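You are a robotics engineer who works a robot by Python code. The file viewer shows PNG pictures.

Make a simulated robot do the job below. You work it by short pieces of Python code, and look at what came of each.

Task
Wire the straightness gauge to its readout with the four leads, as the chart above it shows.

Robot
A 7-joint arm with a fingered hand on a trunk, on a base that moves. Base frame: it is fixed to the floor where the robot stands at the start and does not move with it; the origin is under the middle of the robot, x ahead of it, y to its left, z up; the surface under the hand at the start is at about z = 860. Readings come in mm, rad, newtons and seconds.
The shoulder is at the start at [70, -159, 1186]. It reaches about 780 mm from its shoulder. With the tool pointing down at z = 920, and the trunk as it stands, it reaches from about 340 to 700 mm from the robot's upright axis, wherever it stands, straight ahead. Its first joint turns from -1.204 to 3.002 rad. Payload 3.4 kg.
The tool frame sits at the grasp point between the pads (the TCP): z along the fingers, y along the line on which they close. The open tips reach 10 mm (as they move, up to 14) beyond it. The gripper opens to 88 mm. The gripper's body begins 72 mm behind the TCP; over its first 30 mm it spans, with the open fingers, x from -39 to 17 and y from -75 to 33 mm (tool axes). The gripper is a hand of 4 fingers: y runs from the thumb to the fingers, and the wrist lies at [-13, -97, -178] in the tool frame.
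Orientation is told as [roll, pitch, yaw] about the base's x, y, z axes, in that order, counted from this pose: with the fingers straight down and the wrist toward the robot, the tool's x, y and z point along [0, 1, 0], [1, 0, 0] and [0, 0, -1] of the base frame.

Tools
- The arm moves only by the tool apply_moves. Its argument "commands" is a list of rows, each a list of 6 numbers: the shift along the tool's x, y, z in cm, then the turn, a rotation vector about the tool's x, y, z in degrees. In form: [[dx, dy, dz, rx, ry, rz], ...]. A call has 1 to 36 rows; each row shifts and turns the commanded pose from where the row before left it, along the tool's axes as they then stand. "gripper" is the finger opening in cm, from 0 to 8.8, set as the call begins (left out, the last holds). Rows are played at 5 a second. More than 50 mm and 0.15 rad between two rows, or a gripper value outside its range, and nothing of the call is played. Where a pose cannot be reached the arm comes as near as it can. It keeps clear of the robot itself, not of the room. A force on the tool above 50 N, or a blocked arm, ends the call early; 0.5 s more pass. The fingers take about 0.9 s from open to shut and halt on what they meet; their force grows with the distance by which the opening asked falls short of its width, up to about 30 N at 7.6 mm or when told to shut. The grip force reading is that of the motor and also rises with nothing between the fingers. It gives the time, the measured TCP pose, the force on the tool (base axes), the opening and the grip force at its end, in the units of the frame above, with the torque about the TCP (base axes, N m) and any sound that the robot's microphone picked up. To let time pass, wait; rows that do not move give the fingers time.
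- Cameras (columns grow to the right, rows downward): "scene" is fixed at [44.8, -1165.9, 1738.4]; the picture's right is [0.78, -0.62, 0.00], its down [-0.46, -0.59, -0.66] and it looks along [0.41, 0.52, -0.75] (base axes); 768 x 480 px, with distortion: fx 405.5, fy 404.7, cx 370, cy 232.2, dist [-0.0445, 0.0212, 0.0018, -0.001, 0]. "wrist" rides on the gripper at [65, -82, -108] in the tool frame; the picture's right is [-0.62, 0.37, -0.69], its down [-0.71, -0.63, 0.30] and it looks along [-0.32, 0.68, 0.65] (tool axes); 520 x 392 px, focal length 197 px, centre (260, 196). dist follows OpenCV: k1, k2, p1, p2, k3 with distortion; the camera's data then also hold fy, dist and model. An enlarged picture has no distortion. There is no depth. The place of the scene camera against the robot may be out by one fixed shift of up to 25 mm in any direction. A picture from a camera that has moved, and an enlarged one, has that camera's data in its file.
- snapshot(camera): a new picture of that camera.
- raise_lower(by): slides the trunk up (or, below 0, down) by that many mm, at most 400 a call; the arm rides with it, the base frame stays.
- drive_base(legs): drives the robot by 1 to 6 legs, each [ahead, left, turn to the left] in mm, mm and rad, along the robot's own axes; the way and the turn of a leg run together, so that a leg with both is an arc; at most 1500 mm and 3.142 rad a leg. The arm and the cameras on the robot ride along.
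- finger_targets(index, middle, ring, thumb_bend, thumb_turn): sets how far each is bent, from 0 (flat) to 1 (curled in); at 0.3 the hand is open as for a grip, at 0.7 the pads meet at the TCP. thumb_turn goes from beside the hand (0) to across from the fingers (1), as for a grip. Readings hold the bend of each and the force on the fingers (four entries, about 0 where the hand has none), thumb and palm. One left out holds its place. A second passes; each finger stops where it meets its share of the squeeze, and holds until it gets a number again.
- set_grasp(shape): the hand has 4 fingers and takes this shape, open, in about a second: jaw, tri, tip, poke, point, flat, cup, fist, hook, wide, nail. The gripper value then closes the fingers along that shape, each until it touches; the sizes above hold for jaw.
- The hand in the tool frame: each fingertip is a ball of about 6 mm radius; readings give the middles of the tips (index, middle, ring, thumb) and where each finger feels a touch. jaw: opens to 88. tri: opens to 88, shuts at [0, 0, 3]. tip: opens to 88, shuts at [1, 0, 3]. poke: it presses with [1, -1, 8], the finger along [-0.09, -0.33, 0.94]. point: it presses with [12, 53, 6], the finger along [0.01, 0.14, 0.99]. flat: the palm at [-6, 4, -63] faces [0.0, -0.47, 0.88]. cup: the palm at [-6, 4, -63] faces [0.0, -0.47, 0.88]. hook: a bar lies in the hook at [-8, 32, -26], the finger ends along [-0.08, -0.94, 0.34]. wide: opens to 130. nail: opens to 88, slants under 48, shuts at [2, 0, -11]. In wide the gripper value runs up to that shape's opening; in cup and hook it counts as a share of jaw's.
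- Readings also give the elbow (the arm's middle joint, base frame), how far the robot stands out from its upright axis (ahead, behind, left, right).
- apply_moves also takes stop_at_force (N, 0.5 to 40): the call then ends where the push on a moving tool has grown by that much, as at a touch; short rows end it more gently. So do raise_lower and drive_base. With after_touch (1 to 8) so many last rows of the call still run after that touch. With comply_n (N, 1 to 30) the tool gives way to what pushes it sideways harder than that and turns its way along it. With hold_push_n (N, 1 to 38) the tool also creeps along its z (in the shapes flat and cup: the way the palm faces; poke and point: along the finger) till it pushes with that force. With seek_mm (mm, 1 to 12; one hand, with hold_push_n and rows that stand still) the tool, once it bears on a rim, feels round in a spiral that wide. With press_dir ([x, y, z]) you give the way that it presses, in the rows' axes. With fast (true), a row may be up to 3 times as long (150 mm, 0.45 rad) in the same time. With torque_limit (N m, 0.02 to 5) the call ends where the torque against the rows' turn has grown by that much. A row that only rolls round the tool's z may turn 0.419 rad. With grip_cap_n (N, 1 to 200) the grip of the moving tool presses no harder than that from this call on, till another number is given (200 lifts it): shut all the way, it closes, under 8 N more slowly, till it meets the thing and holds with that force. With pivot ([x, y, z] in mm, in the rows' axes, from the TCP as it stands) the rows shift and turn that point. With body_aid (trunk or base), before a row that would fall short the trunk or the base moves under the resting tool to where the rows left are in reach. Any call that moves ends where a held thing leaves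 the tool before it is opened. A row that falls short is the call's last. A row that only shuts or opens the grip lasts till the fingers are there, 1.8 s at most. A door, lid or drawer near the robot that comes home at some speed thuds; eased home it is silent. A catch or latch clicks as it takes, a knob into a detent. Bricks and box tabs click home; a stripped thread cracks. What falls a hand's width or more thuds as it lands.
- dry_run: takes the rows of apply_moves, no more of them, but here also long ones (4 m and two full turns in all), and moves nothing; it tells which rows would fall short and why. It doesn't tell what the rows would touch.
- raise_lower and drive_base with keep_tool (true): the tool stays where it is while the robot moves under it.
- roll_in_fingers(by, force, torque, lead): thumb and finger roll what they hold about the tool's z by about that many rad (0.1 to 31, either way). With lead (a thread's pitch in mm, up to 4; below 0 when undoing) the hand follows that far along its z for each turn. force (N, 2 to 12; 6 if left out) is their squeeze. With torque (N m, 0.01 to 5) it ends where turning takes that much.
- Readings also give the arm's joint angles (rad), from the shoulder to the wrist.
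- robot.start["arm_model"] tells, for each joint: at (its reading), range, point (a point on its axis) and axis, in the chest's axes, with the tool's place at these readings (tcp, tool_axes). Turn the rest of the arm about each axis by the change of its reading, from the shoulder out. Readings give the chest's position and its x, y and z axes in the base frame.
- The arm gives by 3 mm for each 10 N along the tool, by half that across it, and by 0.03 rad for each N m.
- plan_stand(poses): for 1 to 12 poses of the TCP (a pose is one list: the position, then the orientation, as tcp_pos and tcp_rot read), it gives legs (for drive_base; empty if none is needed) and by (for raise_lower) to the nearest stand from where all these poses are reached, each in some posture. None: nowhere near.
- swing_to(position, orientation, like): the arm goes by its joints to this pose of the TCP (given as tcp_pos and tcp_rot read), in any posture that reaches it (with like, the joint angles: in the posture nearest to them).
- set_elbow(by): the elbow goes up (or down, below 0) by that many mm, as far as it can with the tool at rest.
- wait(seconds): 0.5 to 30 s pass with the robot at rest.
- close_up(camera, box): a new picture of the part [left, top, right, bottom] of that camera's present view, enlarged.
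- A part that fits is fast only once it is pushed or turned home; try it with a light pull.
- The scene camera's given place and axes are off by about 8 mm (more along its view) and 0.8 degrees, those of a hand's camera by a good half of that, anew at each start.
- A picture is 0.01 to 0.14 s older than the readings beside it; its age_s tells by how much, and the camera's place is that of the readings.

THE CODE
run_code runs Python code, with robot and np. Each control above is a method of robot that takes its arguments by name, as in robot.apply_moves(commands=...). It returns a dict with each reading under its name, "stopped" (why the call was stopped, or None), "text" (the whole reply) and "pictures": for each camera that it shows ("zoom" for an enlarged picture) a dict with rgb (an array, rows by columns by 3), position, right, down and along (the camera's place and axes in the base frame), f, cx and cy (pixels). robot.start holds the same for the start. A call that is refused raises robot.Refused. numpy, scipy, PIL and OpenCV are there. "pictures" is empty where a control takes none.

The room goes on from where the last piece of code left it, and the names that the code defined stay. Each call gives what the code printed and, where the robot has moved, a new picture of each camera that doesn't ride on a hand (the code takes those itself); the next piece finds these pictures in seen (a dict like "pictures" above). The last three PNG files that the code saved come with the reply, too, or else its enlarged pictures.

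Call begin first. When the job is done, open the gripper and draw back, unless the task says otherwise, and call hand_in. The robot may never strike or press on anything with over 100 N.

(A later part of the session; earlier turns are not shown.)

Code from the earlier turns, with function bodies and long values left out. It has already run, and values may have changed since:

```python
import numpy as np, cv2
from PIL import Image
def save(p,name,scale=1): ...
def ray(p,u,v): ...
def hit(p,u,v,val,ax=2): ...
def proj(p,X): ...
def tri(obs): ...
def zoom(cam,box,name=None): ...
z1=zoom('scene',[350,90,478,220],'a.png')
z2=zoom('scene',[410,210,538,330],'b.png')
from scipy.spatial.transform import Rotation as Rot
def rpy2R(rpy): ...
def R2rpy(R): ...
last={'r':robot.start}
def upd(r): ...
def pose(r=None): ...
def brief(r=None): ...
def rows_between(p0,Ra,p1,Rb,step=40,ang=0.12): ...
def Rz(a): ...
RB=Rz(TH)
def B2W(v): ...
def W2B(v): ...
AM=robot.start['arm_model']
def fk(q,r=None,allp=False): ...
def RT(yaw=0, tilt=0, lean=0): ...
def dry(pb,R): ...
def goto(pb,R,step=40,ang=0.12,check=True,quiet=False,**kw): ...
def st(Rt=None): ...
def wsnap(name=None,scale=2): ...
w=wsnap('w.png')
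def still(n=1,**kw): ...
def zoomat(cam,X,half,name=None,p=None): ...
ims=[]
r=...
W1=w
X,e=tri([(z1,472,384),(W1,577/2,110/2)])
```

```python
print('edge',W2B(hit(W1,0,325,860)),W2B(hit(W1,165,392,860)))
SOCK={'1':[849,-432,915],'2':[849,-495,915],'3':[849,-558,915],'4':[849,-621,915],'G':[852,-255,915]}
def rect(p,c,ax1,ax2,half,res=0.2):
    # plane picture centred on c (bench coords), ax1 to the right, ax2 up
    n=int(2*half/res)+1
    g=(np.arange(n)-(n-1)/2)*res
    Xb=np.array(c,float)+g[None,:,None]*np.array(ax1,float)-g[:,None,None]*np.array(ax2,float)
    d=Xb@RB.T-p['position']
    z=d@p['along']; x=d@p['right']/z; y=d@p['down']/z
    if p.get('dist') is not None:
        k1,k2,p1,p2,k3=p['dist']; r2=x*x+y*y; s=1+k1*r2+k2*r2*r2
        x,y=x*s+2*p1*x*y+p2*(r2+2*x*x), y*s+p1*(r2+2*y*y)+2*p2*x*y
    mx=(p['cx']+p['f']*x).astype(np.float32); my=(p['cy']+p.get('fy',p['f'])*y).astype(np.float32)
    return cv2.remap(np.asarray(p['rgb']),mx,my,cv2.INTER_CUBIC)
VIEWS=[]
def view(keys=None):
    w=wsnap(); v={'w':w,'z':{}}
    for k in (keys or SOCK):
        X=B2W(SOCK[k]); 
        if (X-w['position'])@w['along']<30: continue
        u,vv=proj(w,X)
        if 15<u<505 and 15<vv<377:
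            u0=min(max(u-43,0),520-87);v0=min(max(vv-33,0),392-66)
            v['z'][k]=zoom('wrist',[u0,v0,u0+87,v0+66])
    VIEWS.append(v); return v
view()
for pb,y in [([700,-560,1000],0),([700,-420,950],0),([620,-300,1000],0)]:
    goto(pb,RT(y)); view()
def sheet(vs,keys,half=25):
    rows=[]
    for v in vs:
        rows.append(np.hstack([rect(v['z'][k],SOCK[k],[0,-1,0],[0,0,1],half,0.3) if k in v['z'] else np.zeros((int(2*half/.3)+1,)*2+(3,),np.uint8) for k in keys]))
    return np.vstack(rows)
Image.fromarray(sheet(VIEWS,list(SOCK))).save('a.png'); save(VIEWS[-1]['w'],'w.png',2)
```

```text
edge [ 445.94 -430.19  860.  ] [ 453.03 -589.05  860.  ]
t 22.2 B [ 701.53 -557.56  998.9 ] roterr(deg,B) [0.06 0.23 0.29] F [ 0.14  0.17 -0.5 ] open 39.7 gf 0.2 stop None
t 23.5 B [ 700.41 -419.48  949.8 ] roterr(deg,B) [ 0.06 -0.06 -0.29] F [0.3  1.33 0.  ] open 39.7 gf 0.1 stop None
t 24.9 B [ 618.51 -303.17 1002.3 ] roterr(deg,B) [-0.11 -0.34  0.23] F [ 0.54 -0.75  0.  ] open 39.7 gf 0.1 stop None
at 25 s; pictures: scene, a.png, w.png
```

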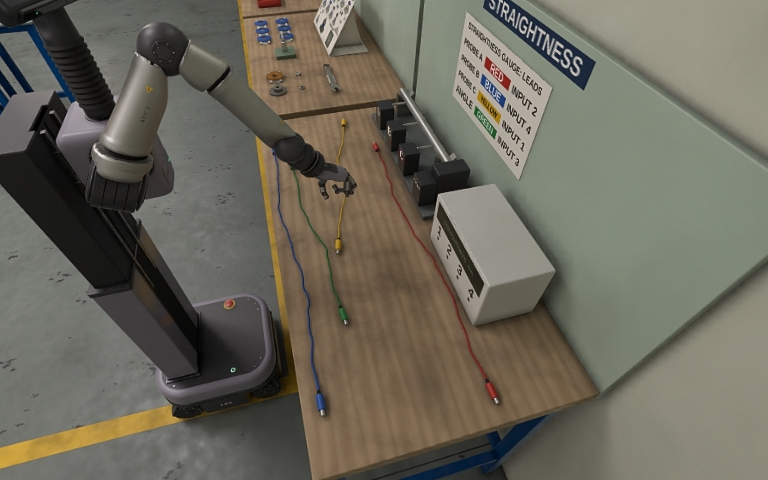

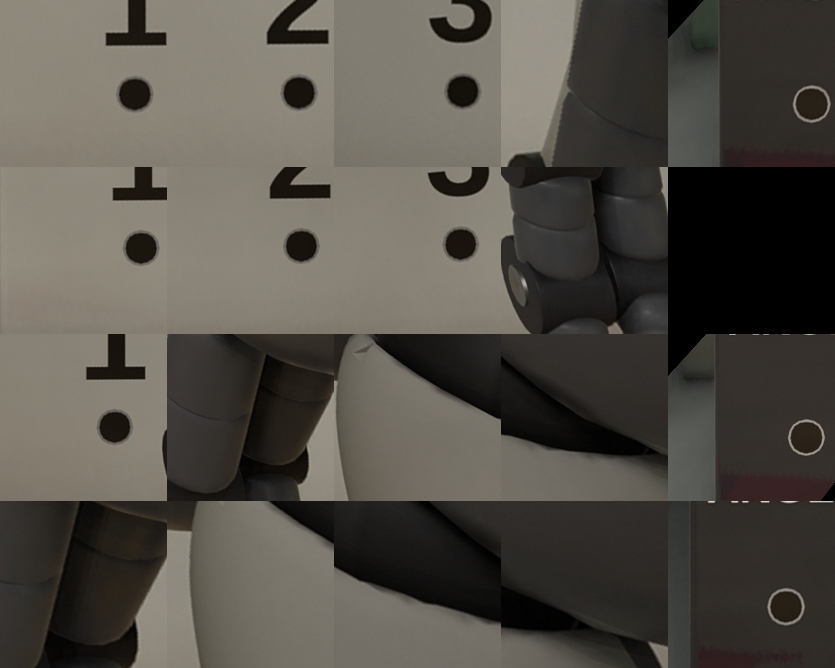

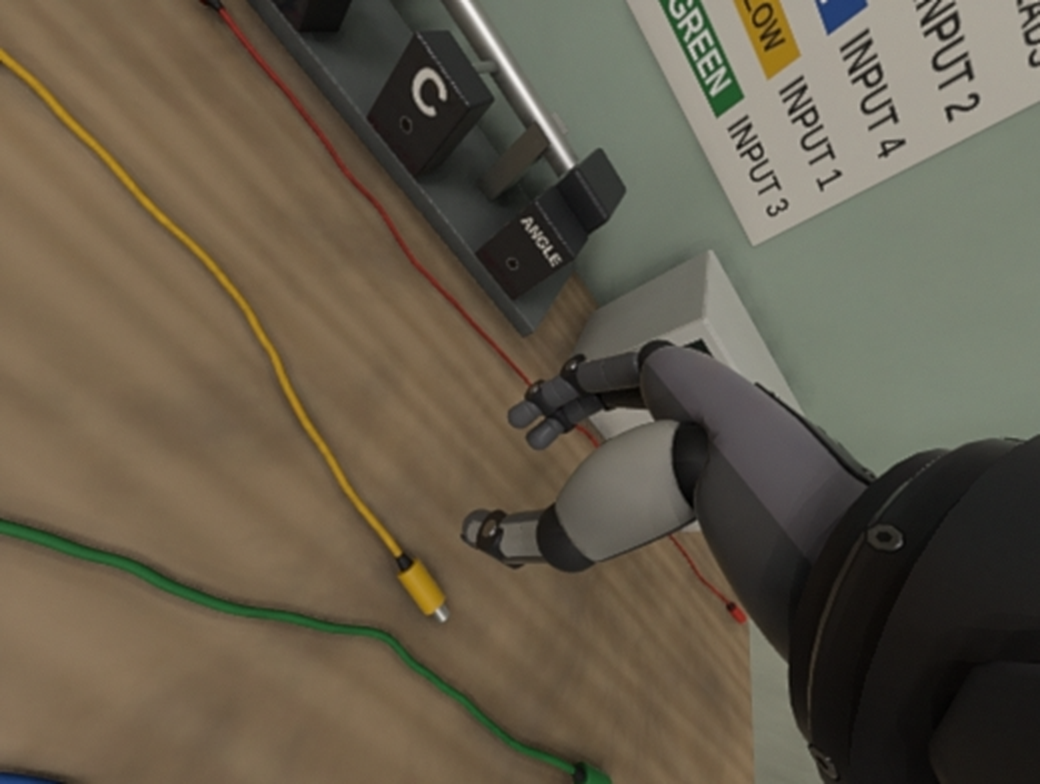

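```python
from scipy.optimize import least_squares
RNG=np.array(AM['range'])
def chest(nb,ub,z,head=0):
    return {'chest axes':(RB@Rz(np.radians(head))).T,'chest position':B2W([nb,ub,z])}
def ik(pb,R,q0,ch=None,wq=0.0):
    P=B2W(pb)
    def f(q):
        p,RR=fk(q,ch)
        return np.r_[(p-P),200*Rot.from_matrix(RR@R.T).as_rotvec(),wq*(q-q0)]
    s=least_squares(f,np.clip(q0,RNG[:,0]+.02,RNG[:,1]-.02),bounds=(RNG[:,0]+.01,RNG[:,1]-.01))
    return s.x,np.linalg.norm(f(s.x)[:6])
def family(pb,R,ch,n=25,seed=0):
    rs=np.random.RandomState(seed);out=[]
    for i in range(n):
        q0=RNG[:,0]+rs.rand(7)*(RNG[:,1]-RNG[:,0])
        q,e=ik(pb,R,q0,ch)
        if e<0.5:
            m=np.min(np.minimum(q-RNG[:,0],RNG[:,1]-q))
            out.append((m,q,W2B(fk(q,ch,True)[2][3]),W2B(fk(q,ch,True)[2][5])))
    out.sort(key=lambda a:-a[0]); return out
print(last['r']['joint angles'])
R=RT(-90,15); print(RB.T@R)
R=RT(-90,-15); print(RB.T@R)
ch=chest(190,-200,1186)
for nm,pb,R in [('ins',[825,-450,912],RT(-90,15)),('pick',[600,-300,870],RT(0,15)),('pick180',[600,-300,870],RT(180,15))]:
    print(nm)
    for m,q,e,wr in family(pb,R,ch)[:10]: print(round(m,2),q,e,wr)
```

```text
[2.606, -0.297, -0.044, 2.028, -1.049, 0.173, 1.304]
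[[ 0.97  0.    0.26]
 [ 0.   -1.    0.  ]
 [ 0.26  0.   -0.97]]
[[ 0.97  0.   -0.26]
 [ 0.   -1.   -0.  ]
 [-0.26  0.   -0.97]]
ins
0.71 [ 1.72  0.44  0.87  1.1   1.32  1.3  -0.71] [ 522.27 -456.14 1206.25] [ 766.73 -353.1  1080.42]
0.7 [ 1.7   0.45  0.89  1.1   1.3   1.31 -0.72] [ 521.76 -457.93 1203.75] [ 766.73 -353.1  1080.42]
0.68 [ 1.69  0.46  0.93  1.1   1.27  1.33 -0.72] [ 521.06 -460.27 1200.3 ] [ 766.73 -353.1  1080.42]
0.67 [ 1.86  0.27  0.47  1.1   1.66  1.09 -0.69] [ 528.96 -418.77 1239.68] [ 766.73 -353.1  1080.42]
0.67 [ 1.68  0.47  0.96  1.1   1.24  1.34 -0.73] [ 520.47 -462.08 1197.43] [ 766.73 -353.1  1080.42]
0.56 [ 1.87  0.24  0.42  1.1  -1.43 -1.06  2.44] [ 529.66 -412.51 1242.93] [ 766.89 -353.09 1080.45]
0.53 [ 1.91  0.13  0.22  1.1  -1.22 -0.95  2.41] [ 531.48 -386.9  1252.64] [ 766.89 -353.09 1080.45]
0.48 [ 1.44  0.55  1.43  1.1   0.89  1.53 -0.83] [ 510.46 -478.97 1148.9 ] [ 766.73 -353.1  1080.41]
0.42 [ 1.92  0.02  0.04  1.1   2.14  0.86 -0.79] [ 532.06 -360.88 1256.7 ] [ 766.73 -353.1  1080.41]
0.32 [ 1.14  0.51  2.    1.1   0.46  1.69 -1.02] [ 498.13 -471.25 1090.26] [ 766.73 -353.08 1080.4 ]
pick
0.21 [ 2.11  0.66  0.31  2.31  0.11  0.7  -0.59] [ 467.78 -521.95 1279.61] [ 503.11 -358.27 1038.42]
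0.21 [ 2.08  0.74  0.36  2.31  0.16  0.71 -0.71] [ 459.98 -537.56 1266.91] [ 503.1  -358.27 1038.42]
0.21 [ 1.96  0.91  0.52  2.31  0.27  0.75 -0.97] [ 439.46 -568.37 1233.39] [ 503.09 -358.27 1038.41]
0.21 [ 1.95  0.91  0.53  2.31  0.27  0.76 -0.98] [ 438.4  -569.64 1231.66] [ 503.09 -358.27 1038.41]
0.21 [ 1.41  1.16  1.15  2.31  0.41  0.88 -1.44] [ 390.95 -603.79 1153.94] [ 503.06 -358.25 1038.39]
0.21 [ 1.3   1.18  1.27  2.31  0.42  0.89 -1.49] [ 384.47 -605.51 1143.3 ] [ 503.06 -358.25 1038.39]
0.21 [ 1.07  1.19  1.53  2.31  0.44  0.93 -1.59] [ 372.22 -607.04 1123.18] [ 503.05 -358.24 1038.39]
0.21 [ 0.98  1.19  1.62  2.31  0.45  0.94 -1.63] [ 367.64 -607.04 1115.66] [ 503.05 -358.24 1038.38]
0.01 [ 1.91  0.95  0.58  2.3  -2.85 -0.77  2.1 ] [ 433.04 -575.7  1222.73] [ 503.11 -358.12 1038.47]
0.01 [ 1.92  0.94  0.58  2.3  -2.85 -0.76  2.11] [ 434.05 -574.62 1224.38] [ 503.11 -358.12 1038.47]
pick180
0.52 [ 1.86  0.12  0.54  1.39 -0.59 -1.38 -2.41] [ 534.59 -375.49 1243.27] [ 696.97 -241.82 1038.39]
0.45 [1.68 0.32 0.89 1.39 2.21 1.56 0.92] [ 532.55 -424.36 1199.39] [ 696.84 -241.81 1038.49]
0.42 [ 1.91  0.02  0.41  1.39 -0.44 -1.33 -2.5 ] [ 532.47 -352.36 1255.03] [ 696.97 -241.83 1038.39]
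0.41 [1.64 0.35 0.96 1.39 2.15 1.6  0.94] [ 530.9  -431.81 1188.73] [ 696.84 -241.81 1038.49]
0.38 [1.61 0.37 1.02 1.39 2.11 1.63 0.96] [ 529.58 -436.32 1181.31] [ 696.84 -241.81 1038.49]
0.36 [1.58 0.38 1.05 1.39 2.08 1.65 0.97] [ 528.6  -439.11 1176.24] [ 696.84 -241.81 1038.49]
0.34 [1.85 0.13 0.56 1.39 2.53 1.39 0.74] [ 534.78 -379.72 1240.77] [ 696.84 -241.79 1038.48]
0.33 [ 1.55  0.4   1.11  1.39 -1.11 -1.68 -2.15] [ 526.88 -443.15 1167.76] [ 696.97 -241.8  1038.38]
0.31 [ 1.53  0.41  1.14  1.39 -1.13 -1.69 -2.14] [ 526.1  -444.72 1164.23] [ 696.97 -241.8  1038.38]
0.31 [1.53 0.41 1.14 1.39 2.01 1.7  1.  ] [ 525.88 -445.18 1163.47] [ 696.84 -241.81 1038.49]
at 25 s; pictures: none, as the robot has not moved
```

```python
goto([600,-300,1060],RT(0))
q0=np.array(last['r']['joint angles'])
q1,e=ik([600,-300,1060],RT(-30),np.array([2.0,0.6,0.6,2.1,0.5,0.9,-0.7]),None,0.0)
print(q0,q1,e)
for s in np.linspace(0,1,6):
    print(W2B(fk(q0+(q1-q0)*s)[0]))
r=upd(robot.swing_to(position=list(B2W([600,-300,1060])),orientation=list(R2rpy(RT(-30))),like=list(q1))); print(r['text'])
```

```text
t 26.0 B [ 601.69 -298.97 1059.2 ] roterr(deg,B) [ 0.06 -0.06  0.23] F [-0.74  0.45 -0.3 ] open 39.7 gf 0.1 stop None
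[ 2.79  0.03  0.16  2.09 -1.17 -0.17  1.23] [ 2.29  0.63  0.92  2.02  1.37  1.32 -1.28] 1.895889265187049e-11
[ 600.9  -298.54 1060.53]
[ 603.9  -190.45 1073.33]
[ 637.71 -147.93 1120.86]
[ 676.78 -179.96 1142.78]
[ 673.65 -248.56 1111.1 ]
[ 600. -300. 1060.]
t: 30.2
tcp_pos: [433.1, -511.7, 1059.9]
tcp_rot: [0.005, -0.001, -0.93]
wrist_force: [-0.4, -0.9, 0.7]
moment: [0.04, 0.03, 0.0]
opening: 39.7
gripper_force: 0.2
shape: tri
bend: [0.52, 0.52, 0.95, 0.53, 1.0]
finger forces: [0.0, 0.0, 0.0, 0.0, 0.0, 0.0]
fingertips: [[7.2, 26.3, 3.2], [-7.3, 26.1, 2.4], [-20.9, -6.6, -45.3], [-0.7, -27.3, 3.3]]
joint angles: [2.316, 0.613, 0.895, 2.019, 1.381, 1.295, -1.279]
elbow: [138.7, -599.2, 1337.0]
trunk travel left (down, up): [-808.0, 32.0]
robot x, y, heading: [14.7, -223.3, -0.399]
stands out: [546.0, 251.0, 243.0, 376.0]
chest position: [15.2, -224.5, 1186.8]
chest axes: [[0.9213, -0.389, -0.0006], [0.389, 0.9213, 0.001], [0.0002, -0.0012, 1.0]]
at 30 s; pictures: scene
```

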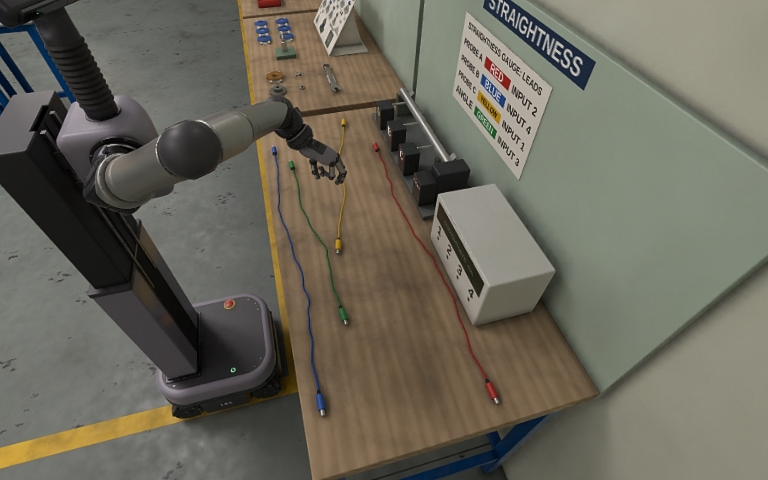

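```python
SOCK={'1':[860,-447,910],'2':[860,-509,910],'3':[860,-571,910],'4':[860,-633,910],'G':[862,-268,908],'C':[862,-160,908],'B':[862,-60,908],'A':[862,40,908]}
r=upd(robot.drive_base(legs=[[80,0,0]])); st(); print(r['robot x, y, heading'],W2B(r['chest position']))
view()
for pb,y,t in [([700,-420,980],-60,15),([740,-480,950],-90,15),([740,-580,950],-90,15),([700,-650,980],-45,0),([720,-690,960],0,0)]:
    if goto(pb,RT(y,t)) is None: break
    print(last['r']['joint angles']); view()
Image.fromarray(sheet(VIEWS[4:],list(SOCK))).save('a.png'); save(VIEWS[-3]['w'],'w.png',2)
```

```text
t 31.6 B [ 681.3  -300.34 1057.4 ]  F [ 0.42  1.05 -0.1 ] open 39.7 gf 0.1 stop None
[86.8, -257.2, -0.406] [ 184.81 -198.23 1185.9 ]
t 33.2 B [ 698.02 -418.99  982.1 ] roterr(deg,B) [-0.23  0.05  0.01] F [ 0.01  0.22 -0.9 ] open 39.7 gf 0.1 stop None
[2.222, 0.862, 0.668, 2.042, 1.059, 1.243, -0.759]
t 34.8 B [ 739.95 -481.84  948.9 ] roterr(deg,B) [ 0.34 -0.01 -0.01] F [0.76 0.   0.6 ] open 39.7 gf 0.0 stop None
[2.007, 0.71, 0.724, 1.623, 1.264, 1.358, -0.553]
t 35.9 B [ 741.17 -579.38  952.4 ] roterr(deg,B) [-0.23 -0.24  0.05] F [ 1.12 -0.06 -1.2 ] open 39.7 gf 0.0 stop None
[2.059, 0.885, 0.634, 1.534, 1.196, 1.234, -0.754]
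t 37.7 B [ 700.85 -649.4   980.8 ] roterr(deg,B) [ 0.16 -0.16 -0.26] F [-0.68 -0.18 -0.6 ] open 39.7 gf 0.0 stop None
[2.379, 1.253, 0.496, 1.613, 1.15, 0.99, -1.866]
NOT MOVED would fall short: row 6, 7 (row 6: joint 7 at its end (1 is at the shoulder); short by 4.0 mm and 0.07 rad; another posture of the arm reaches the last pose; with body_aid the robot looks for a place from which the rows are in reach)
fingertips at the last pose, as now bent (base frame): [[415.0, -922.0, 956.0], [410.0, -935.0, 956.0], [375.0, -935.0, 1005.0], [364.0, -908.0, 956.0]]
at 38 s; pictures: scene, a.png, w.png
```

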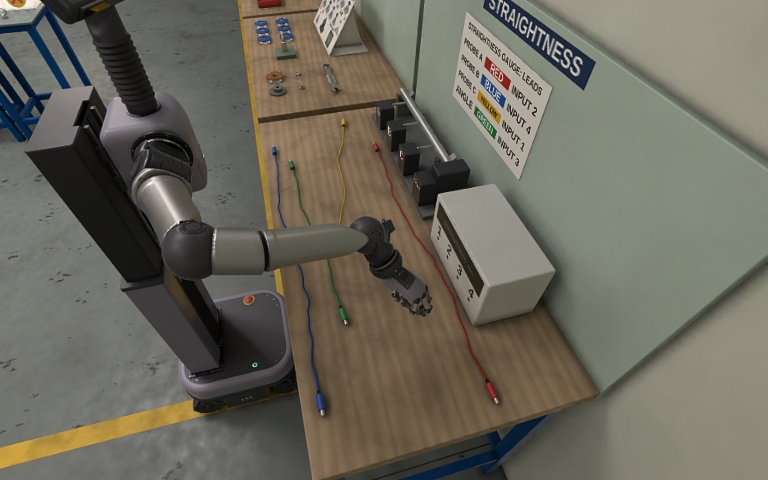

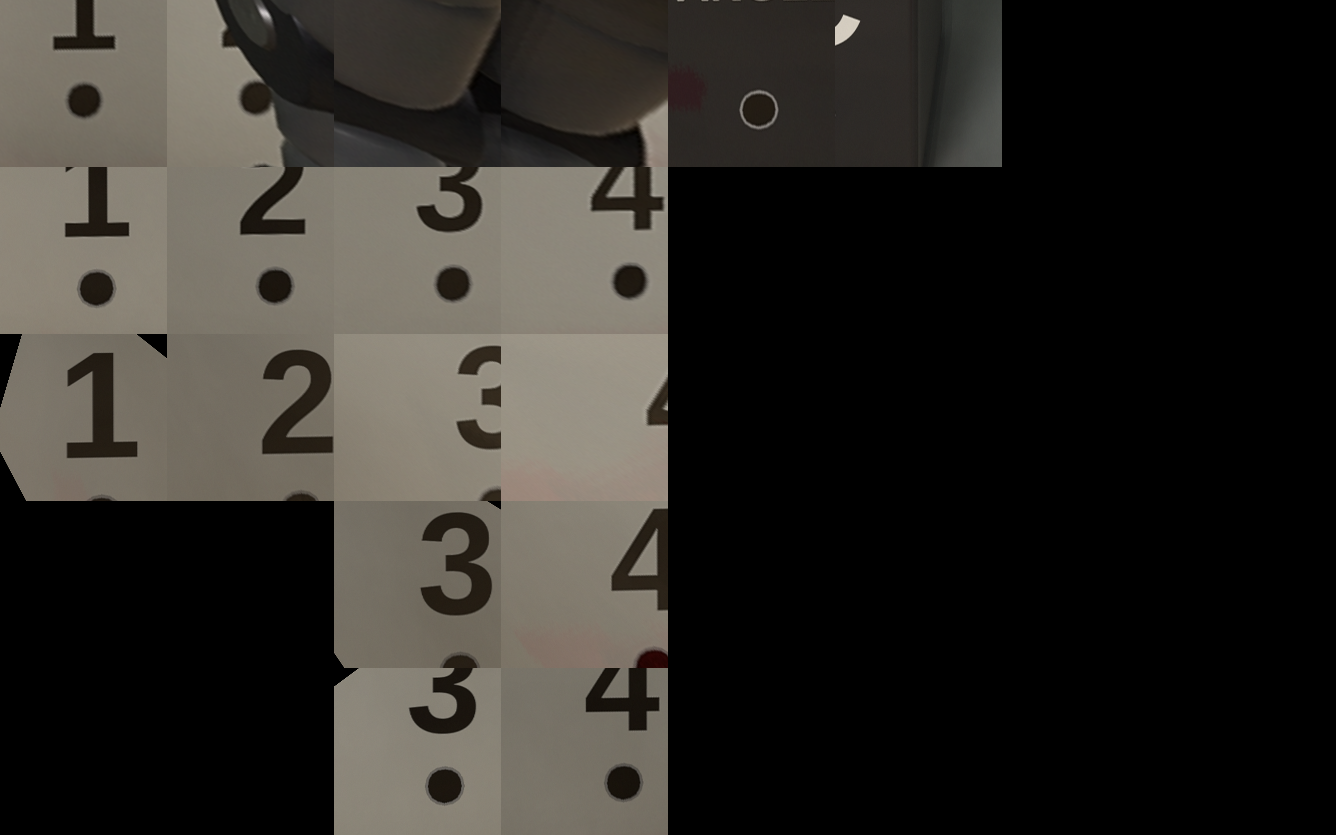

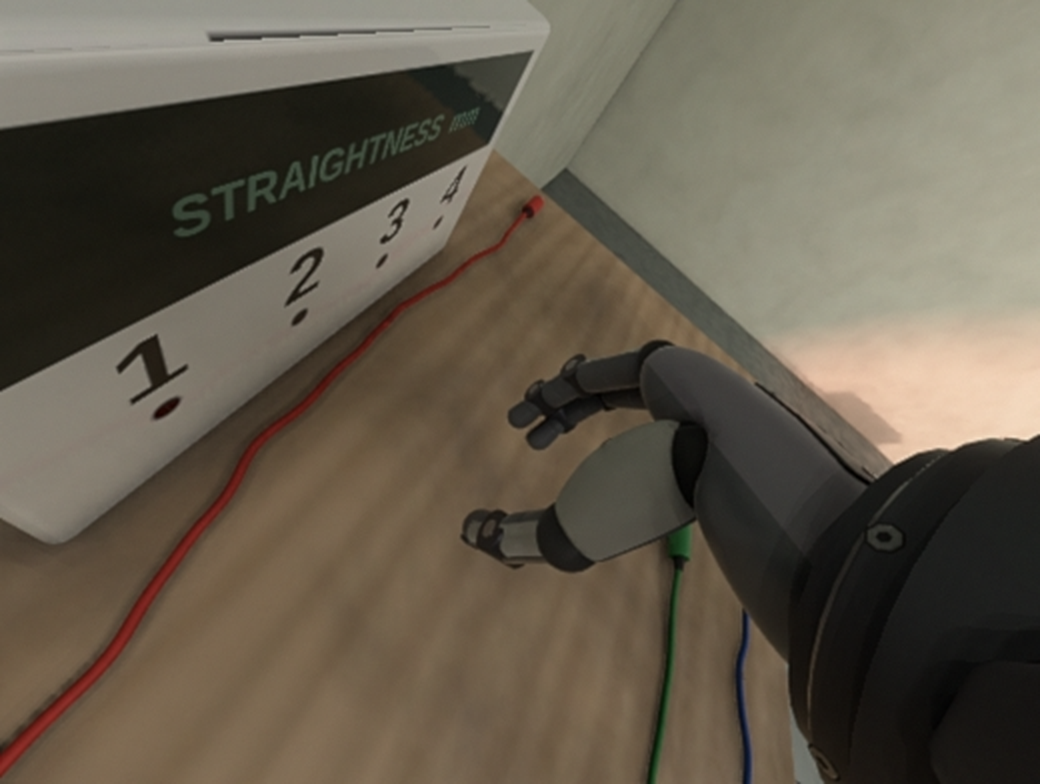

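```python
def find_sock(p,c,dark=False,half=22,res=0.2,r=4.7):
    im=rect(p,c,[0,-1,0],[0,0,1],half,res); g=cv2.cvtColor(im,cv2.COLOR_RGB2GRAY).astype(np.float32)
    best=None
    for rr in np.arange(r-0.8,r+0.9,0.2):
        n=int(7.5/res); yy,xx=np.mgrid[-n:n+1,-n:n+1]*res; d=np.hypot(xx,yy)
        if dark: T=np.exp(-((d-rr-0.45)/0.45)**2)-0.15*(d<rr)
        else: T=1/(1+np.exp(-(d-rr)/0.25))
        m=cv2.matchTemplate(g,T.astype(np.float32),cv2.TM_CCOEFF_NORMED)
        _,mx,_,loc=cv2.minMaxLoc(m)
        if best is None or mx>best[0]: best=(mx,loc[0]+n,loc[1]+n,rr)
    mx,x,y,rr=best; N=(g.shape[0]-1)/2
    Xb=np.array(c,float)+np.array([0,-(x-N)*res,-(y-N)*res])
    return mx,Xb,rr
SOCK.update({'1':[846,-446,913],'2':[846,-508,913],'3':[846,-570,913],'4':[846,-632,913],'G':[852,-268,912]})
OBS=[]
def collect(i):
    v=VIEWS[i]
    for k,z in v['z'].items():
        s,Xb,rr=find_sock(z,SOCK[k],dark=k in 'ABCG')
        ok=s>(0.75 if k in 'ABCG' else 0.88)
        print(i,k,round(s,2),Xb,round(rr,1),ok)
        if ok: OBS.append((i,k,proj(v['w'],B2W(Xb))))
for i in range(len(VIEWS)): collect(i)
```

```text
0 1 0.99 [ 846.  -447.4  913.6] 4.9 True
0 2 1.0 [ 846. -509.  914.] 4.9 True
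0 3 0.99 [ 846.  -570.4  914.4] 4.9 True
0 4 0.45 [ 846.  -635.2  901.8] 3.9 False
0 G 0.97 [ 852.  -273.   908.8] 4.7 True
1 1 0.99 [ 846.  -449.8  918.2] 4.7 True
1 2 0.99 [ 846.  -510.   918.8] 4.7 True
1 3 0.99 [ 846.  -570.   919.4] 4.7 True
1 4 0.57 [ 846. -627.  915.] 4.5 False
2 1 0.99 [ 846.  -440.2  914. ] 4.7 True
2 2 0.64 [ 846.  -494.2  901.6] 4.7 False
2 3 0.4 [ 846.  -582.   920.8] 5.5 False
2 4 0.53 [ 846.  -624.2  910.4] 5.5 False
2 G 0.95 [ 852.  -271.4  909. ] 4.7 True
3 1 0.5 [ 846.  -441.2  898.4] 5.5 False
3 2 0.22 [ 846.  -522.6  927.6] 3.9 False
3 3 0.41 [ 846.  -558.2  916.4] 5.5 False
3 4 0.52 [ 846.  -630.6  912.6] 5.1 False
3 G 0.98 [ 852.  -265.4  908.4] 4.7 True
4 1 1.0 [ 846.  -431.4  922. ] 4.7 True
4 2 0.59 [ 846.  -494.2  898.4] 5.3 False
4 3 0.59 [ 846.  -568.4  922.6] 5.5 False
4 4 0.54 [ 846.  -617.4  908.2] 5.5 False
4 G 0.97 [ 852.  -267.2  912.4] 4.7 True
4 C 0.18 [ 862.  -166.   917.4] 5.5 False
5 1 0.99 [ 846.  -441.2  915.4] 4.7 True
5 2 0.99 [ 846.  -501.4  916. ] 4.7 True
5 3 1.0 [ 846.  -561.4  916.6] 4.7 True
5 4 1.0 [ 846.  -621.   917.4] 4.7 True
6 1 0.99 [ 846.  -443.8  912. ] 4.9 True
6 2 0.99 [ 846.  -503.6  913.2] 4.7 True
6 3 0.99 [ 846.  -562.8  914.2] 4.7 True
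6 4 0.99 [ 846.  -621.   915.4] 4.5 True
7 3 0.99 [ 846.  -569.4  915. ] 4.7 True
7 4 0.99 [ 846.  -627.8  916.2] 4.5 True
8 3 0.99 [ 846.  -576.4  915.4] 4.9 True
8 4 0.99 [ 846.  -636.6  916.2] 4.7 True
at 38 s; pictures: none, as the robot has not moved
```

```python
def camR(p): return np.array([p['right'],p['down'],p['along']],float).T
def adj(p,c,e=None):
    q=dict(p); Rc=camR(p); pos=np.array(p['position'],float)+Rc@c[:3]; Rc=Rc@Rot.from_rotvec(c[3:6]).as_matrix()
    if e is not None:
        pos=pos+e[:3]; Rc=Rot.from_rotvec(e[3:6]).as_matrix()@Rc
    q['position']=pos;q['right'],q['down'],q['along']=Rc.T; return q
def bundle(show=True):
    keys=sorted(set(k for _,k,_ in OBS)); ids=sorted(set(i for i,_,_ in OBS))
    x0=np.r_[np.zeros(6),np.ravel([SOCK[k] for k in keys]),np.zeros(6*len(ids))]
    def f(x):
        c=x[:6];S=x[6:6+3*len(keys)].reshape(-1,3);E=x[6+3*len(keys):].reshape(-1,6)
        P={i:adj(VIEWS[i]['w'],c,E[j]) for j,i in enumerate(ids)}
        res=[(proj(P[i],B2W(S[keys.index(k)]))-uv)/0.12 for i,k,uv in OBS]
        return np.r_[np.ravel(res),c[:3]/4,c[3:]/0.007,(E[:,:3]/0.9).ravel(),(E[:,3:]/0.002).ravel()]
    s=least_squares(f,x0,x_scale='jac'); x=s.x
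    cov=np.linalg.inv(s.jac.T@s.jac); sd=np.sqrt(np.diag(cov))
    S=x[6:6+3*len(keys)].reshape(-1,3)
    if show:
        print('cost',2*s.cost,'n',2*len(OBS),'cam',x[:3],np.degrees(x[3:6]),'sd',sd[:3],np.degrees(sd[3:6]))
        for j,k in enumerate(keys): print(k,S[j],sd[6+3*j:9+3*j])
        E=x[6+3*len(keys):].reshape(-1,6); print(np.c_[ids,E[:,:3],np.degrees(E[:,3:])])
        print('rms px',np.sqrt(np.mean(s.fun[:2*len(OBS)]**2))*.12)
    return x[:6],{k:S[j] for j,k in enumerate(keys)}
CW,SS=bundle()
for v in VIEWS:
    w=v['w'];p,R=w['pose']; print(R.T@(w['position']-p),np.degrees(Rot.from_matrix(R.T@camR(w)).as_rotvec()))
```

```text
cost 15.521850243995246 n 48 cam [-5.77 -0.99 -5.1 ] [-0.2  -0.07  0.17] sd [2.1  1.45 2.78] [0.19 0.2  0.19]
1 [ 858.11 -441.57  901.78] [1.12 1.1  3.64]
2 [ 858.32 -506.42  901.85] [1.09 1.06 3.66]
3 [ 858.44 -571.19  901.93] [1.14 1.05 3.7 ]
4 [ 858.83 -636.21  901.79] [1.28 1.28 3.88]
G [ 857.31 -262.25  901.73] [1.52 1.28 3.65]
[[ 0.    0.17  0.86  0.03  0.04 -0.01  0.07]
 [ 1.    0.1  -0.3  -0.8   0.03  0.03 -0.03]
 [ 2.   -0.17  0.2   0.21 -0.01 -0.    0.02]
 [ 3.    0.09 -0.58  0.55 -0.06 -0.05 -0.04]
 [ 4.   -0.41  0.23 -0.05  0.01  0.04 -0.02]
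 [ 5.   -0.79  0.14 -0.78  0.04  0.07  0.02]
 [ 6.    0.82 -0.15  0.3  -0.02 -0.04 -0.  ]
 [ 7.   -0.08 -0.19  0.59 -0.04  0.01 -0.01]
 [ 8.    0.27 -0.2  -0.06  0.01 -0.02 -0.01]]
rms px 0.028224337474150107
[  63.55  -79.23 -110.12] [-44.82  43.75 128.44]
[  64.88  -80.8  -110.41] [-44.83  43.83 128.4 ]
[  64.38  -82.44 -109.22] [-45.07  43.73 128.26]
[  64.86  -81.68 -108.32] [-44.74  43.65 128.57]
[  65.23  -80.26 -111.37] [-45.09  43.69 128.39]
[  65.41  -79.25 -109.44] [-44.98  43.85 128.55]
[  65.96  -81.97 -108.94] [-45.08  43.77 128.41]
[  65.11  -81.54 -107.91] [-44.97  43.69 128.43]
[  65.28  -81.52 -109.84] [-44.91  43.56 128.33]
at 38 s; pictures: none, as the robot has not moved
```

```python
for k in SS: SOCK[k]=list(SS[k])
def C(p): return adj(p,CW)
w=C(VIEWS[3]['w']); Y2=W2B(hit(w,422/2,588/2,869)); print(Y2)
def wz(Xb,name=None,half=33,w=None):
    w=w or wsnap(); u,v=proj(C(w),B2W(Xb)); hw=half*520/392
    u0=min(max(u-hw,0),520-2*hw);v0=min(max(v-half,0),392-2*half)
    z=zoom('wrist',[u0,v0,u0+2*hw,v0+2*half],name); z['pose']=w['pose']; return z
PV=[]
for pb,y,t in [(Y2+[0,-30,70],-90,0),(Y2+[0,-20,50],-45,10),(Y2+[30,-50,45],-20,0)]:
    if goto(pb,RT(y,t)) is None: break
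    PV.append(wz(Y2))
Image.fromarray(np.hstack([p['rgb'] for p in PV])).save('a.png'); w=wsnap('w.png')
```

```text
[ 599.95 -361.05  869.  ]
t 39.9 B [ 599.57 -393.06  937.5 ] roterr(deg,B) [-0.4   0.51  0.22] F [ 0.32  0.03 -0.1 ] open 39.7 gf 0.0 stop None
t 41.7 B [ 597.47 -378.29  920.4 ] roterr(deg,B) [ 0.26 -0.18  0.02] F [-0.16  0.37  0.5 ] open 39.7 gf 0.0 stop None
t 42.9 B [ 630.56 -411.96  914.3 ] roterr(deg,B) [ 0.03 -0.25  0.06] F [0.21 0.53 0.4 ] open 39.7 gf 0.1 stop None
at 43 s; pictures: scene, a.png, w.png
```

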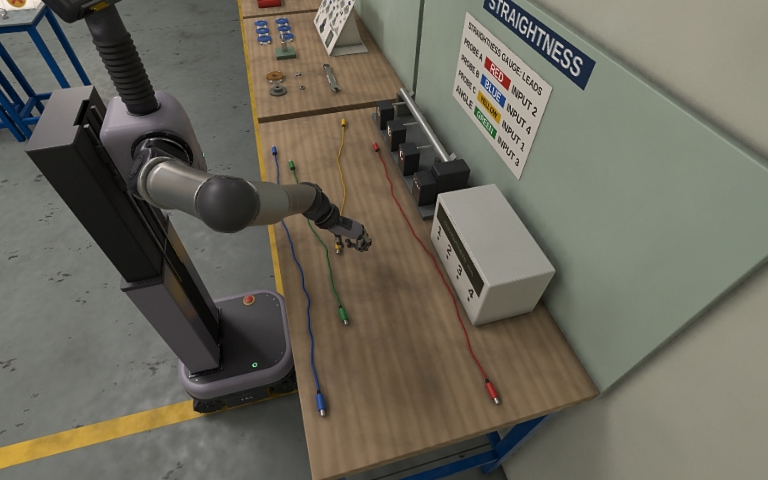

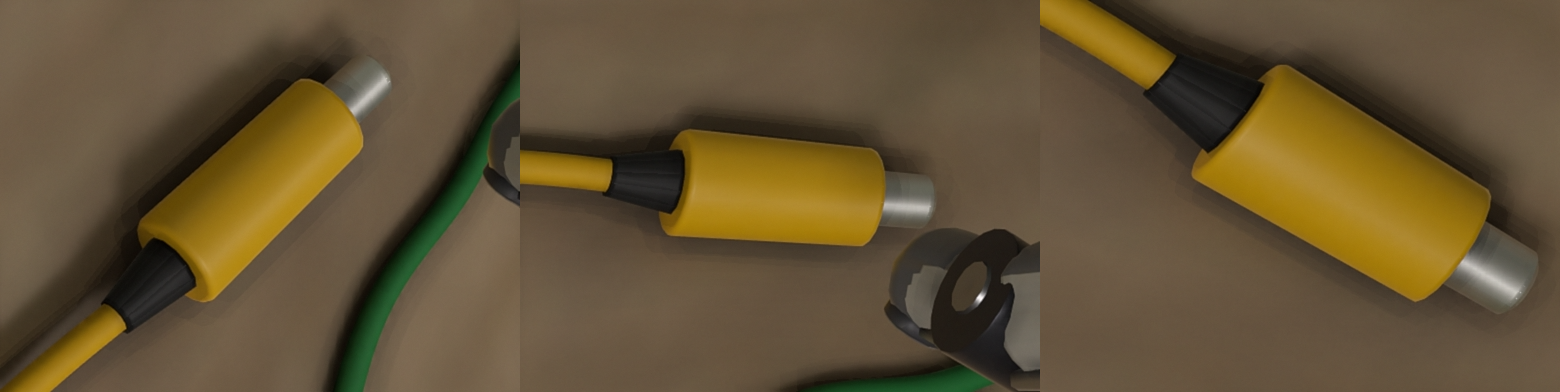

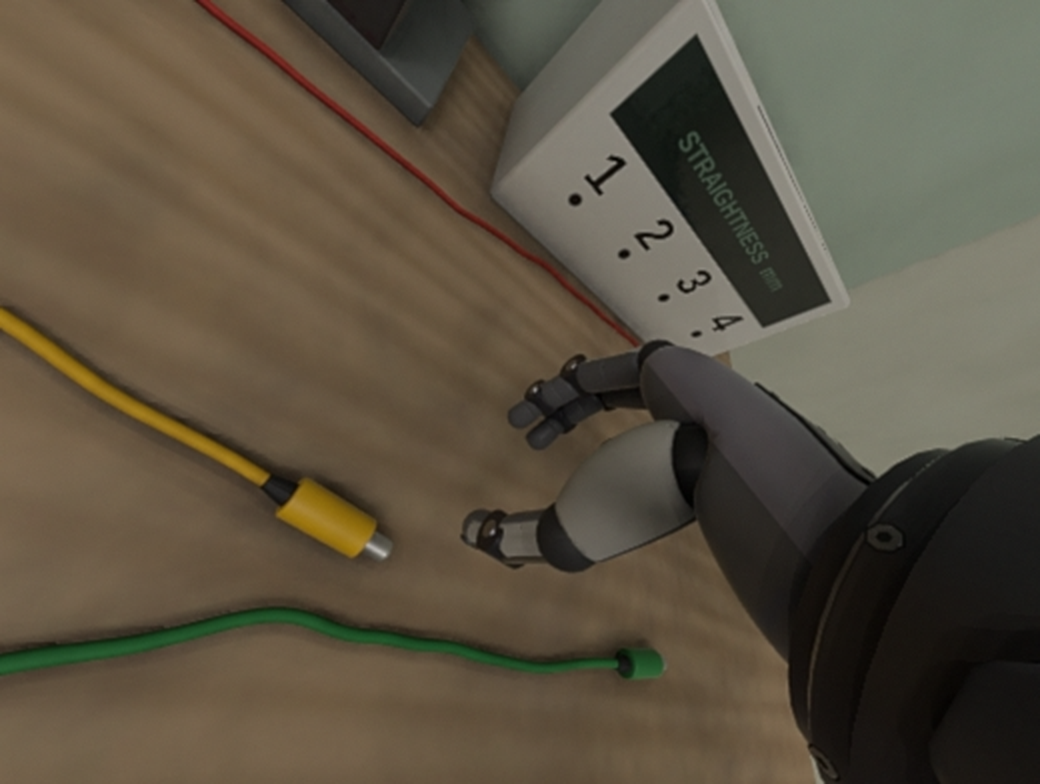

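```python
DIM=dict(rb=8.5,lb=34.,rt=4.5,lt=12.)
def projN(p,Xb):
    d=np.asarray(Xb)@RB.T-p['position']; z=d@p['along']; x=d@p['right']/z; y=d@p['down']/z
    if p.get('dist') is not None:
        k1,k2,p1,p2,k3=p['dist']; r2=x*x+y*y; s=1+k1*r2+k2*r2*r2
        x,y=x*s+2*p1*x*y+p2*(r2+2*x*x), y*s+p1*(r2+2*y*y)+2*p2*x*y
    return np.stack([p['cx']+p['f']*x,p['cy']+p.get('fy',p['f'])*y],-1)
def axd(az,el): return np.array([np.cos(el)*np.cos(az),np.cos(el)*np.sin(az),np.sin(el)])
PH=np.linspace(0,2*np.pi,72,endpoint=False)
def rings(x,prof):
    a=axd(x[3],x[4]); e1=np.cross([0,0,1],a);e1/=np.linalg.norm(e1);e2=np.cross(a,e1)
    circ=np.cos(PH)[:,None]*e1+np.sin(PH)[:,None]*e2
    return np.concatenate([x[:3]+s*a+r*circ for s,r in prof])
def profs(D):
    rb,lb,rt,lt=D['rb'],D['lb'],D['rt'],D['lt']; e=1.2;k=e*0.293
    return ([(0,rb-e),(-k,rb-k),(-e,rb),(-lb+e,rb),(-lb+k,rb-k),(-lb,rb-e)],[(0,rt),(lt-1,rt),(lt-.3,rt-.3),(lt,rt-1)])
from scipy.spatial import ConvexHull
def hullof(p,x,prof):
    P=projN(p,rings(x,prof)); return ConvexHull(P)
def sdist(h,pts): return (pts@h.equations[:,:2].T+h.equations[:,2]).max(1)
def cmask(rgb,col):
    hsv=cv2.cvtColor(np.asarray(rgb),cv2.COLOR_RGB2HSV).astype(int);H,S,V=hsv[...,0],hsv[...,1],hsv[...,2]
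    if col=='y': m=(H>14)&(H<35)&(S>175)&(V>50)
    if col=='r': m=((H<7)|(H>170))&(S>140)&(V>35)
    if col=='g': m=(H>45)&(H<90)&(S>80)&(V>22)
    if col=='b': m=(H>100)&(H<125)&(S>100)&(V>30)
    return m.astype(np.uint8)
def sample_hull(h,n):
    P=h.points[h.vertices]; P=np.vstack([P,P[:1]]); seg=np.diff(P,axis=0);L=np.linalg.norm(seg,axis=1);c=np.r_[0,np.cumsum(L)]
    s=np.linspace(0,c[-1],n,endpoint=False); i=np.searchsorted(c,s,side='right')-1
    pts=P[i]+seg[i]*((s-c[i])/L[i])[:,None]; nr=np.c_[seg[i,1],-seg[i,0]]/L[i][:,None]
    return pts,nr
def edges(p,x,D,col,rng):
    img=cv2.GaussianBlur(np.asarray(p['rgb']).astype(np.float32),(0,0),0.7); M=cmask(p['rgb'],col).astype(np.float32)
    pb,pt=profs(D); hb=hullof(p,x,pb); ht=hullof(p,x,pt); out=[]
    t=np.arange(-rng-3,rng+3.01,0.25); Hh,Ww=M.shape
    for which,h,n in ((0,hb,160),(1,ht,50)):
        pts,nr=sample_hull(h,n); Q=(pts[:,None,:]+nr[:,None,:]*t[None,:,None]).astype(np.float32)
        I=cv2.remap(img,Q[...,0],Q[...,1],cv2.INTER_LINEAR); m=cv2.remap(M,Q[...,0],Q[...,1],cv2.INTER_LINEAR)
        G=np.linalg.norm(I[:,4:]-I[:,:-4],axis=2); tt=t[2:-2]; good=[]
        for j in range(n):
            if not(3<pts[j,0]<Ww-4 and 3<pts[j,1]<Hh-4): continue
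            if which==0:
                tr=np.where((m[j,:-1]>=.5)&(m[j,1:]<.5))[0]
                tr=tr[np.abs(t[tr])<=rng]
                if len(tr)==0: continue
                t0=t[tr[np.argmin(np.abs(t[tr]))]]; g=G[j]*(np.abs(tt-t0)<=2)
            else:
                if sdist(hb,pts[j:j+1])[0]<4 or rng>4.5: continue
                g=G[j]*(np.abs(tt)<=rng)
            k=np.argmax(g)
            if g[k]>5: good.append(pts[j]+nr[j]*tt[k])
        out.append(np.array(good).reshape(-1,2))
    return out
def fitplug(ps,x0,col,D=None,freeD=False,prior=None,rngs=(25,14,8,4,2.5,2.5),wt=0.5):
    D=dict(D or DIM); x=np.array(x0,float); kk=['rb','lb','rt','lt']
    for rng in rngs:
        E=[edges(p,x,D,col,rng) for p in ps]
        def f(v):
            DD=dict(zip(kk,v[5:])) if freeD else D; pb,pt=profs(DD); res=[]
            for p,(eb,et) in zip(ps,E):
                if len(eb): res.append(sdist(hullof(p,v,pb),eb))
                if len(et): res.append(wt*sdist(hullof(p,v,pt),et))
            if prior is not None: res.append(prior(v))
            if freeD: res.append((v[5:]-[DIM[k] for k in kk])*.2)
            return np.concatenate(res)
        v0=np.r_[x,[D[k] for k in kk]] if freeD else x
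        s=least_squares(f,v0,loss='cauchy',f_scale=max(0.5,rng/5),x_scale=[1,1,1,.03,.03]+([1]*4 if freeD else []))
        x=s.x[:5]
        if freeD: D=dict(zip(kk,s.x[5:]))
    return x,D,E,np.median(np.abs(s.fun))
def drawplug(p,x,D=None,E=None,extra=()):
    im=np.array(p['rgb']).copy()
    for pr in profs(D or DIM):
        h=hullof(p,x,pr); cv2.polylines(im,[np.round(h.points[h.vertices]*16).astype(np.int32)],True,(0,255,255),1,cv2.LINE_AA,4)
    if E is not None:
        for e in E:
            for q in e: cv2.circle(im,(int(round(q[0])),int(round(q[1]))),1,(255,0,255),-1)
    for X in extra:
        q=projN(p,X); cv2.drawMarker(im,(int(round(q[0])),int(round(q[1]))),(255,255,255),cv2.MARKER_CROSS,9,1)
    return im
ps=[C(p) for p in PV]
a,e=tri([(ps[0],335,110),(ps[1],872-520,197),(ps[2],1452-1040,247)]); b,e2=tri([(ps[0],178,258),(ps[1],680-520,183),(ps[2],1242-1040,123)])
a=W2B(a);b=W2B(b);print(a,b,e,e2)
d=a-b; x,D,E,m=fitplug(ps,[*a,np.arctan2(d[1],d[0]),0],'y',freeD=True)
print(x[:3],np.degrees(x[3:]),D,m)
Image.fromarray(np.hstack([drawplug(p,x,D,e) for p,e in zip(ps,E)])).save('a.png')
for p in ps:
    xx,_,_,m=fitplug([p],x,'y',D,rngs=(8,4,2.5)); print(xx[:3],np.degrees(xx[3:]),m)
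```

```text
[ 598.51 -378.69  868.29] [ 605.71 -349.01  866.91] [array([-1.8, -1.8]), array([11.6, -4.6]), array([-17.3,   2.3])] [array([-0.3, -5.4]), array([14. , -5.1]), array([-25.8,   1.1])]
[ 599.86 -377.11  871.91] [-100.42   10.14] {'rb': np.float64(7.671954057953661), 'lb': np.float64(31.23833547150409), 'rt': np.float64(3.5696027343344743), 'lt': np.float64(12.24838956373726)} 0.4253639184771032
[ 598.85 -377.32  869.12] [-103.28    1.68] 0.2330621852701995
[ 598.47 -376.31  867.38] [-104.02    3.  ] 0.2565789512302956
[ 599.59 -380.63  868.52] [-103.51    0.67] 0.19554614527007175
at 43 s; pictures: a.png
```

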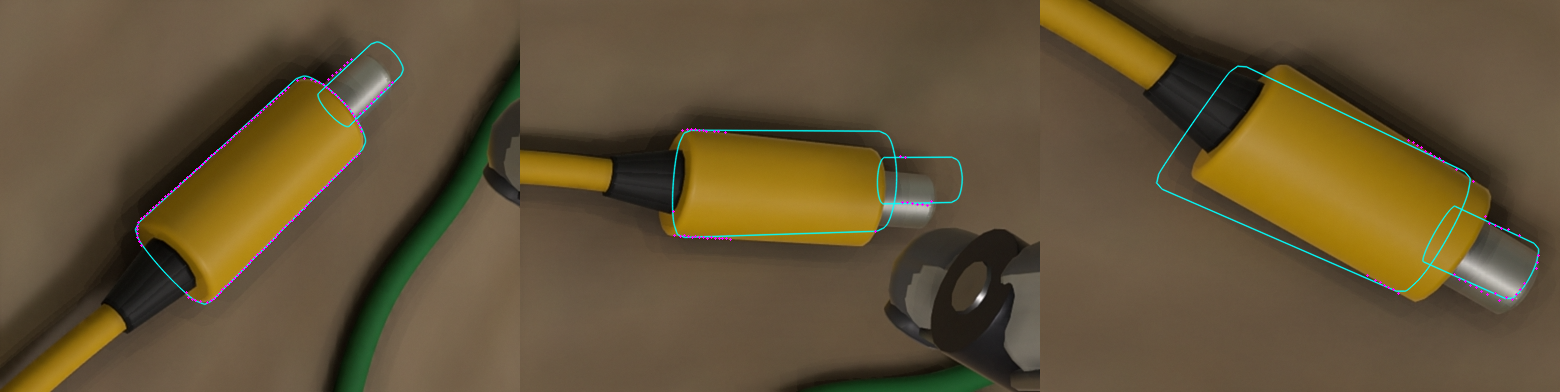

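```python
DIM=dict(rb=8.,lb=32.,rt=4.3,lt=10.)
XS=[]
for p,x0 in zip(ps,[[598.85,-377.32,869.12],[598.47,-376.31,867.38],[599.59,-380.63,868.52]]):
    xx,DD,E,m=fitplug([p],[*x0,np.radians(-103.5),0],'y',freeD=True,prior=lambda v:np.array([(v[5]-8)*300]),rngs=(14,8,4,4,4,2.5,2.5),wt=1)
    print(xx[:3],np.degrees(xx[3:]),{k:round(float(v),2) for k,v in DD.items()},m); XS.append((xx,DD,E))
Image.fromarray(np.hstack([drawplug(p,*a) for p,a in zip(ps,XS)])).save('a.png')
for w in PV:
    p,R=w['pose']; print(R.T@(w['position']-p),np.degrees(Rot.from_matrix(R.T@camR(w)).as_rotvec()))
```

```text
[ 595.83 -380.31  861.69] [-103.31    1.67] {'rb': 8.0, 'lb': 32.44, 'rt': 4.38, 'lt': 10.67} 0.1010102189782458
[ 599.57 -380.47  859.69] [-104.07    2.81] {'rb': 8.0, 'lb': 32.64, 'rt': 4.48, 'lt': 10.55} 0.23674124332566748
[ 600.53 -383.42  862.22] [-104.04    2.42] {'rb': 8.0, 'lb': 32.7, 'rt': 4.53, 'lt': 10.7} 0.2184286245401239
Traceback (most recent call last):
  File "code18", line 7, in <module>
    Image.fromarray(np.hstack([drawplug(p,*a) for p,a in zip(ps,XS)])).save('a.png')
                               ~~~~~~~~^^^^^^
  File "code17", line 79, in drawplug
    for q in e: cv2.circle(im,(int(round(q[0])),int(round(q[1]))),1,(255,0,255),-1)
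                                   ~~~~~^^^^^^
TypeError: type numpy.ndarray doesn't define __round__ method
at 43 s; pictures: none, as the robot has not moved
```

```python
DIM=dict(rb=7.7,lb=31.35,rt=4.3,lt=10.2)
xprev=XS[2][0].copy(); xprev[:3]=[599.6,-380.6,868.5]
for i in range(8):
    if i<2: r=upd(robot.wait(seconds=0.5))
    elif i<4: r=still(2)
    else: r=upd(robot.apply_moves(commands=[[0,0,-.5,0,0,0],[0,0,.5,0,0,0],[0,0,0,0,0,0]]))
    z=wz(Y2); p,R=pose()
    xx,_,E,m=fitplug([C(z)],xprev,'y',rngs=(20,10,4,2.5))
    zc=C(z); inC=camR(zc).T@(B2W(xx[:3])-zc['position'])
    print(i,'tcp',W2B(p),np.degrees(r['tcp_rot']),'cam',W2B(z['position']),'plug',xx[:3],'inCam',inC,r['joint angles'])
```

```text
0 tcp [ 630.6  -412.05  914.3 ] [  0.11  -0.34 -43.26] cam [ 576.82 -323.92 1025.2 ] plug [ 598.98 -379.95  868.86] inCam [-60.02  55.84 149.09] [2.29, 0.927, 0.374, 2.25, 0.73, 0.955, -1.189]
1 tcp [ 630.47 -412.    914.2 ] [  0.11  -0.34 -43.26] cam [ 576.78 -323.83 1025.2 ] plug [ 599.04 -379.92  868.89] inCam [-59.89  55.73 149.2 ] [2.29, 0.927, 0.374, 2.25, 0.73, 0.955, -1.189]
2 tcp [ 630.47 -412.    914.3 ] [  0.11  -0.34 -43.26] cam [ 576.82 -323.92 1025.2 ] plug [ 599.07 -380.01  868.91] inCam [-59.87  55.74 149.18] [2.29, 0.927, 0.374, 2.25, 0.73, 0.955, -1.189]
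3 tcp [ 630.47 -412.    914.3 ] [  0.11  -0.34 -43.26] cam [ 576.78 -323.83 1025.2 ] plug [ 599.02 -379.95  868.86] inCam [-59.89  55.78 149.21] [2.29, 0.927, 0.374, 2.25, 0.73, 0.955, -1.189]
4 tcp [ 631.07 -412.39  912.9 ] [  0.11  -0.34 -43.26] cam [ 576.32 -324.03 1022.1 ] plug [ 598.75 -379.58  866.64] inCam [-59.46  55.21 148.48] [2.286, 0.927, 0.372, 2.25, 0.724, 0.953, -1.185]
5 tcp [ 631.57 -412.29  913.1 ] [  0.11  -0.23 -43.26] cam [ 576.36 -324.12 1022.5 ] plug [ 598.38 -379.61  866.71] inCam [-59.74  55.55 148.48] [2.288, 0.925, 0.372, 2.248, 0.726, 0.951, -1.185]
6 tcp [ 631.03 -413.06  913.8 ] [  0.11  -0.23 -43.26] cam [ 578.47 -323.21 1022.4 ] plug [ 600.11 -378.72  866.73] inCam [-59.49  55.89 148.3 ] [2.285, 0.922, 0.372, 2.244, 0.726, 0.949, -1.183]
7 tcp [ 631.73 -411.89  912.3 ] [  0.11  -0.23 -43.26] cam [ 576.01 -323.29 1021.1 ] plug [ 598.27 -379.3   865.88] inCam [-59.02  55.24 148.56] [2.285, 0.92, 0.372, 2.248, 0.724, 0.951, -1.178]
at 48 s; pictures: scene, 157_zoom.png, 160_zoom.png, 163_zoom.png
```

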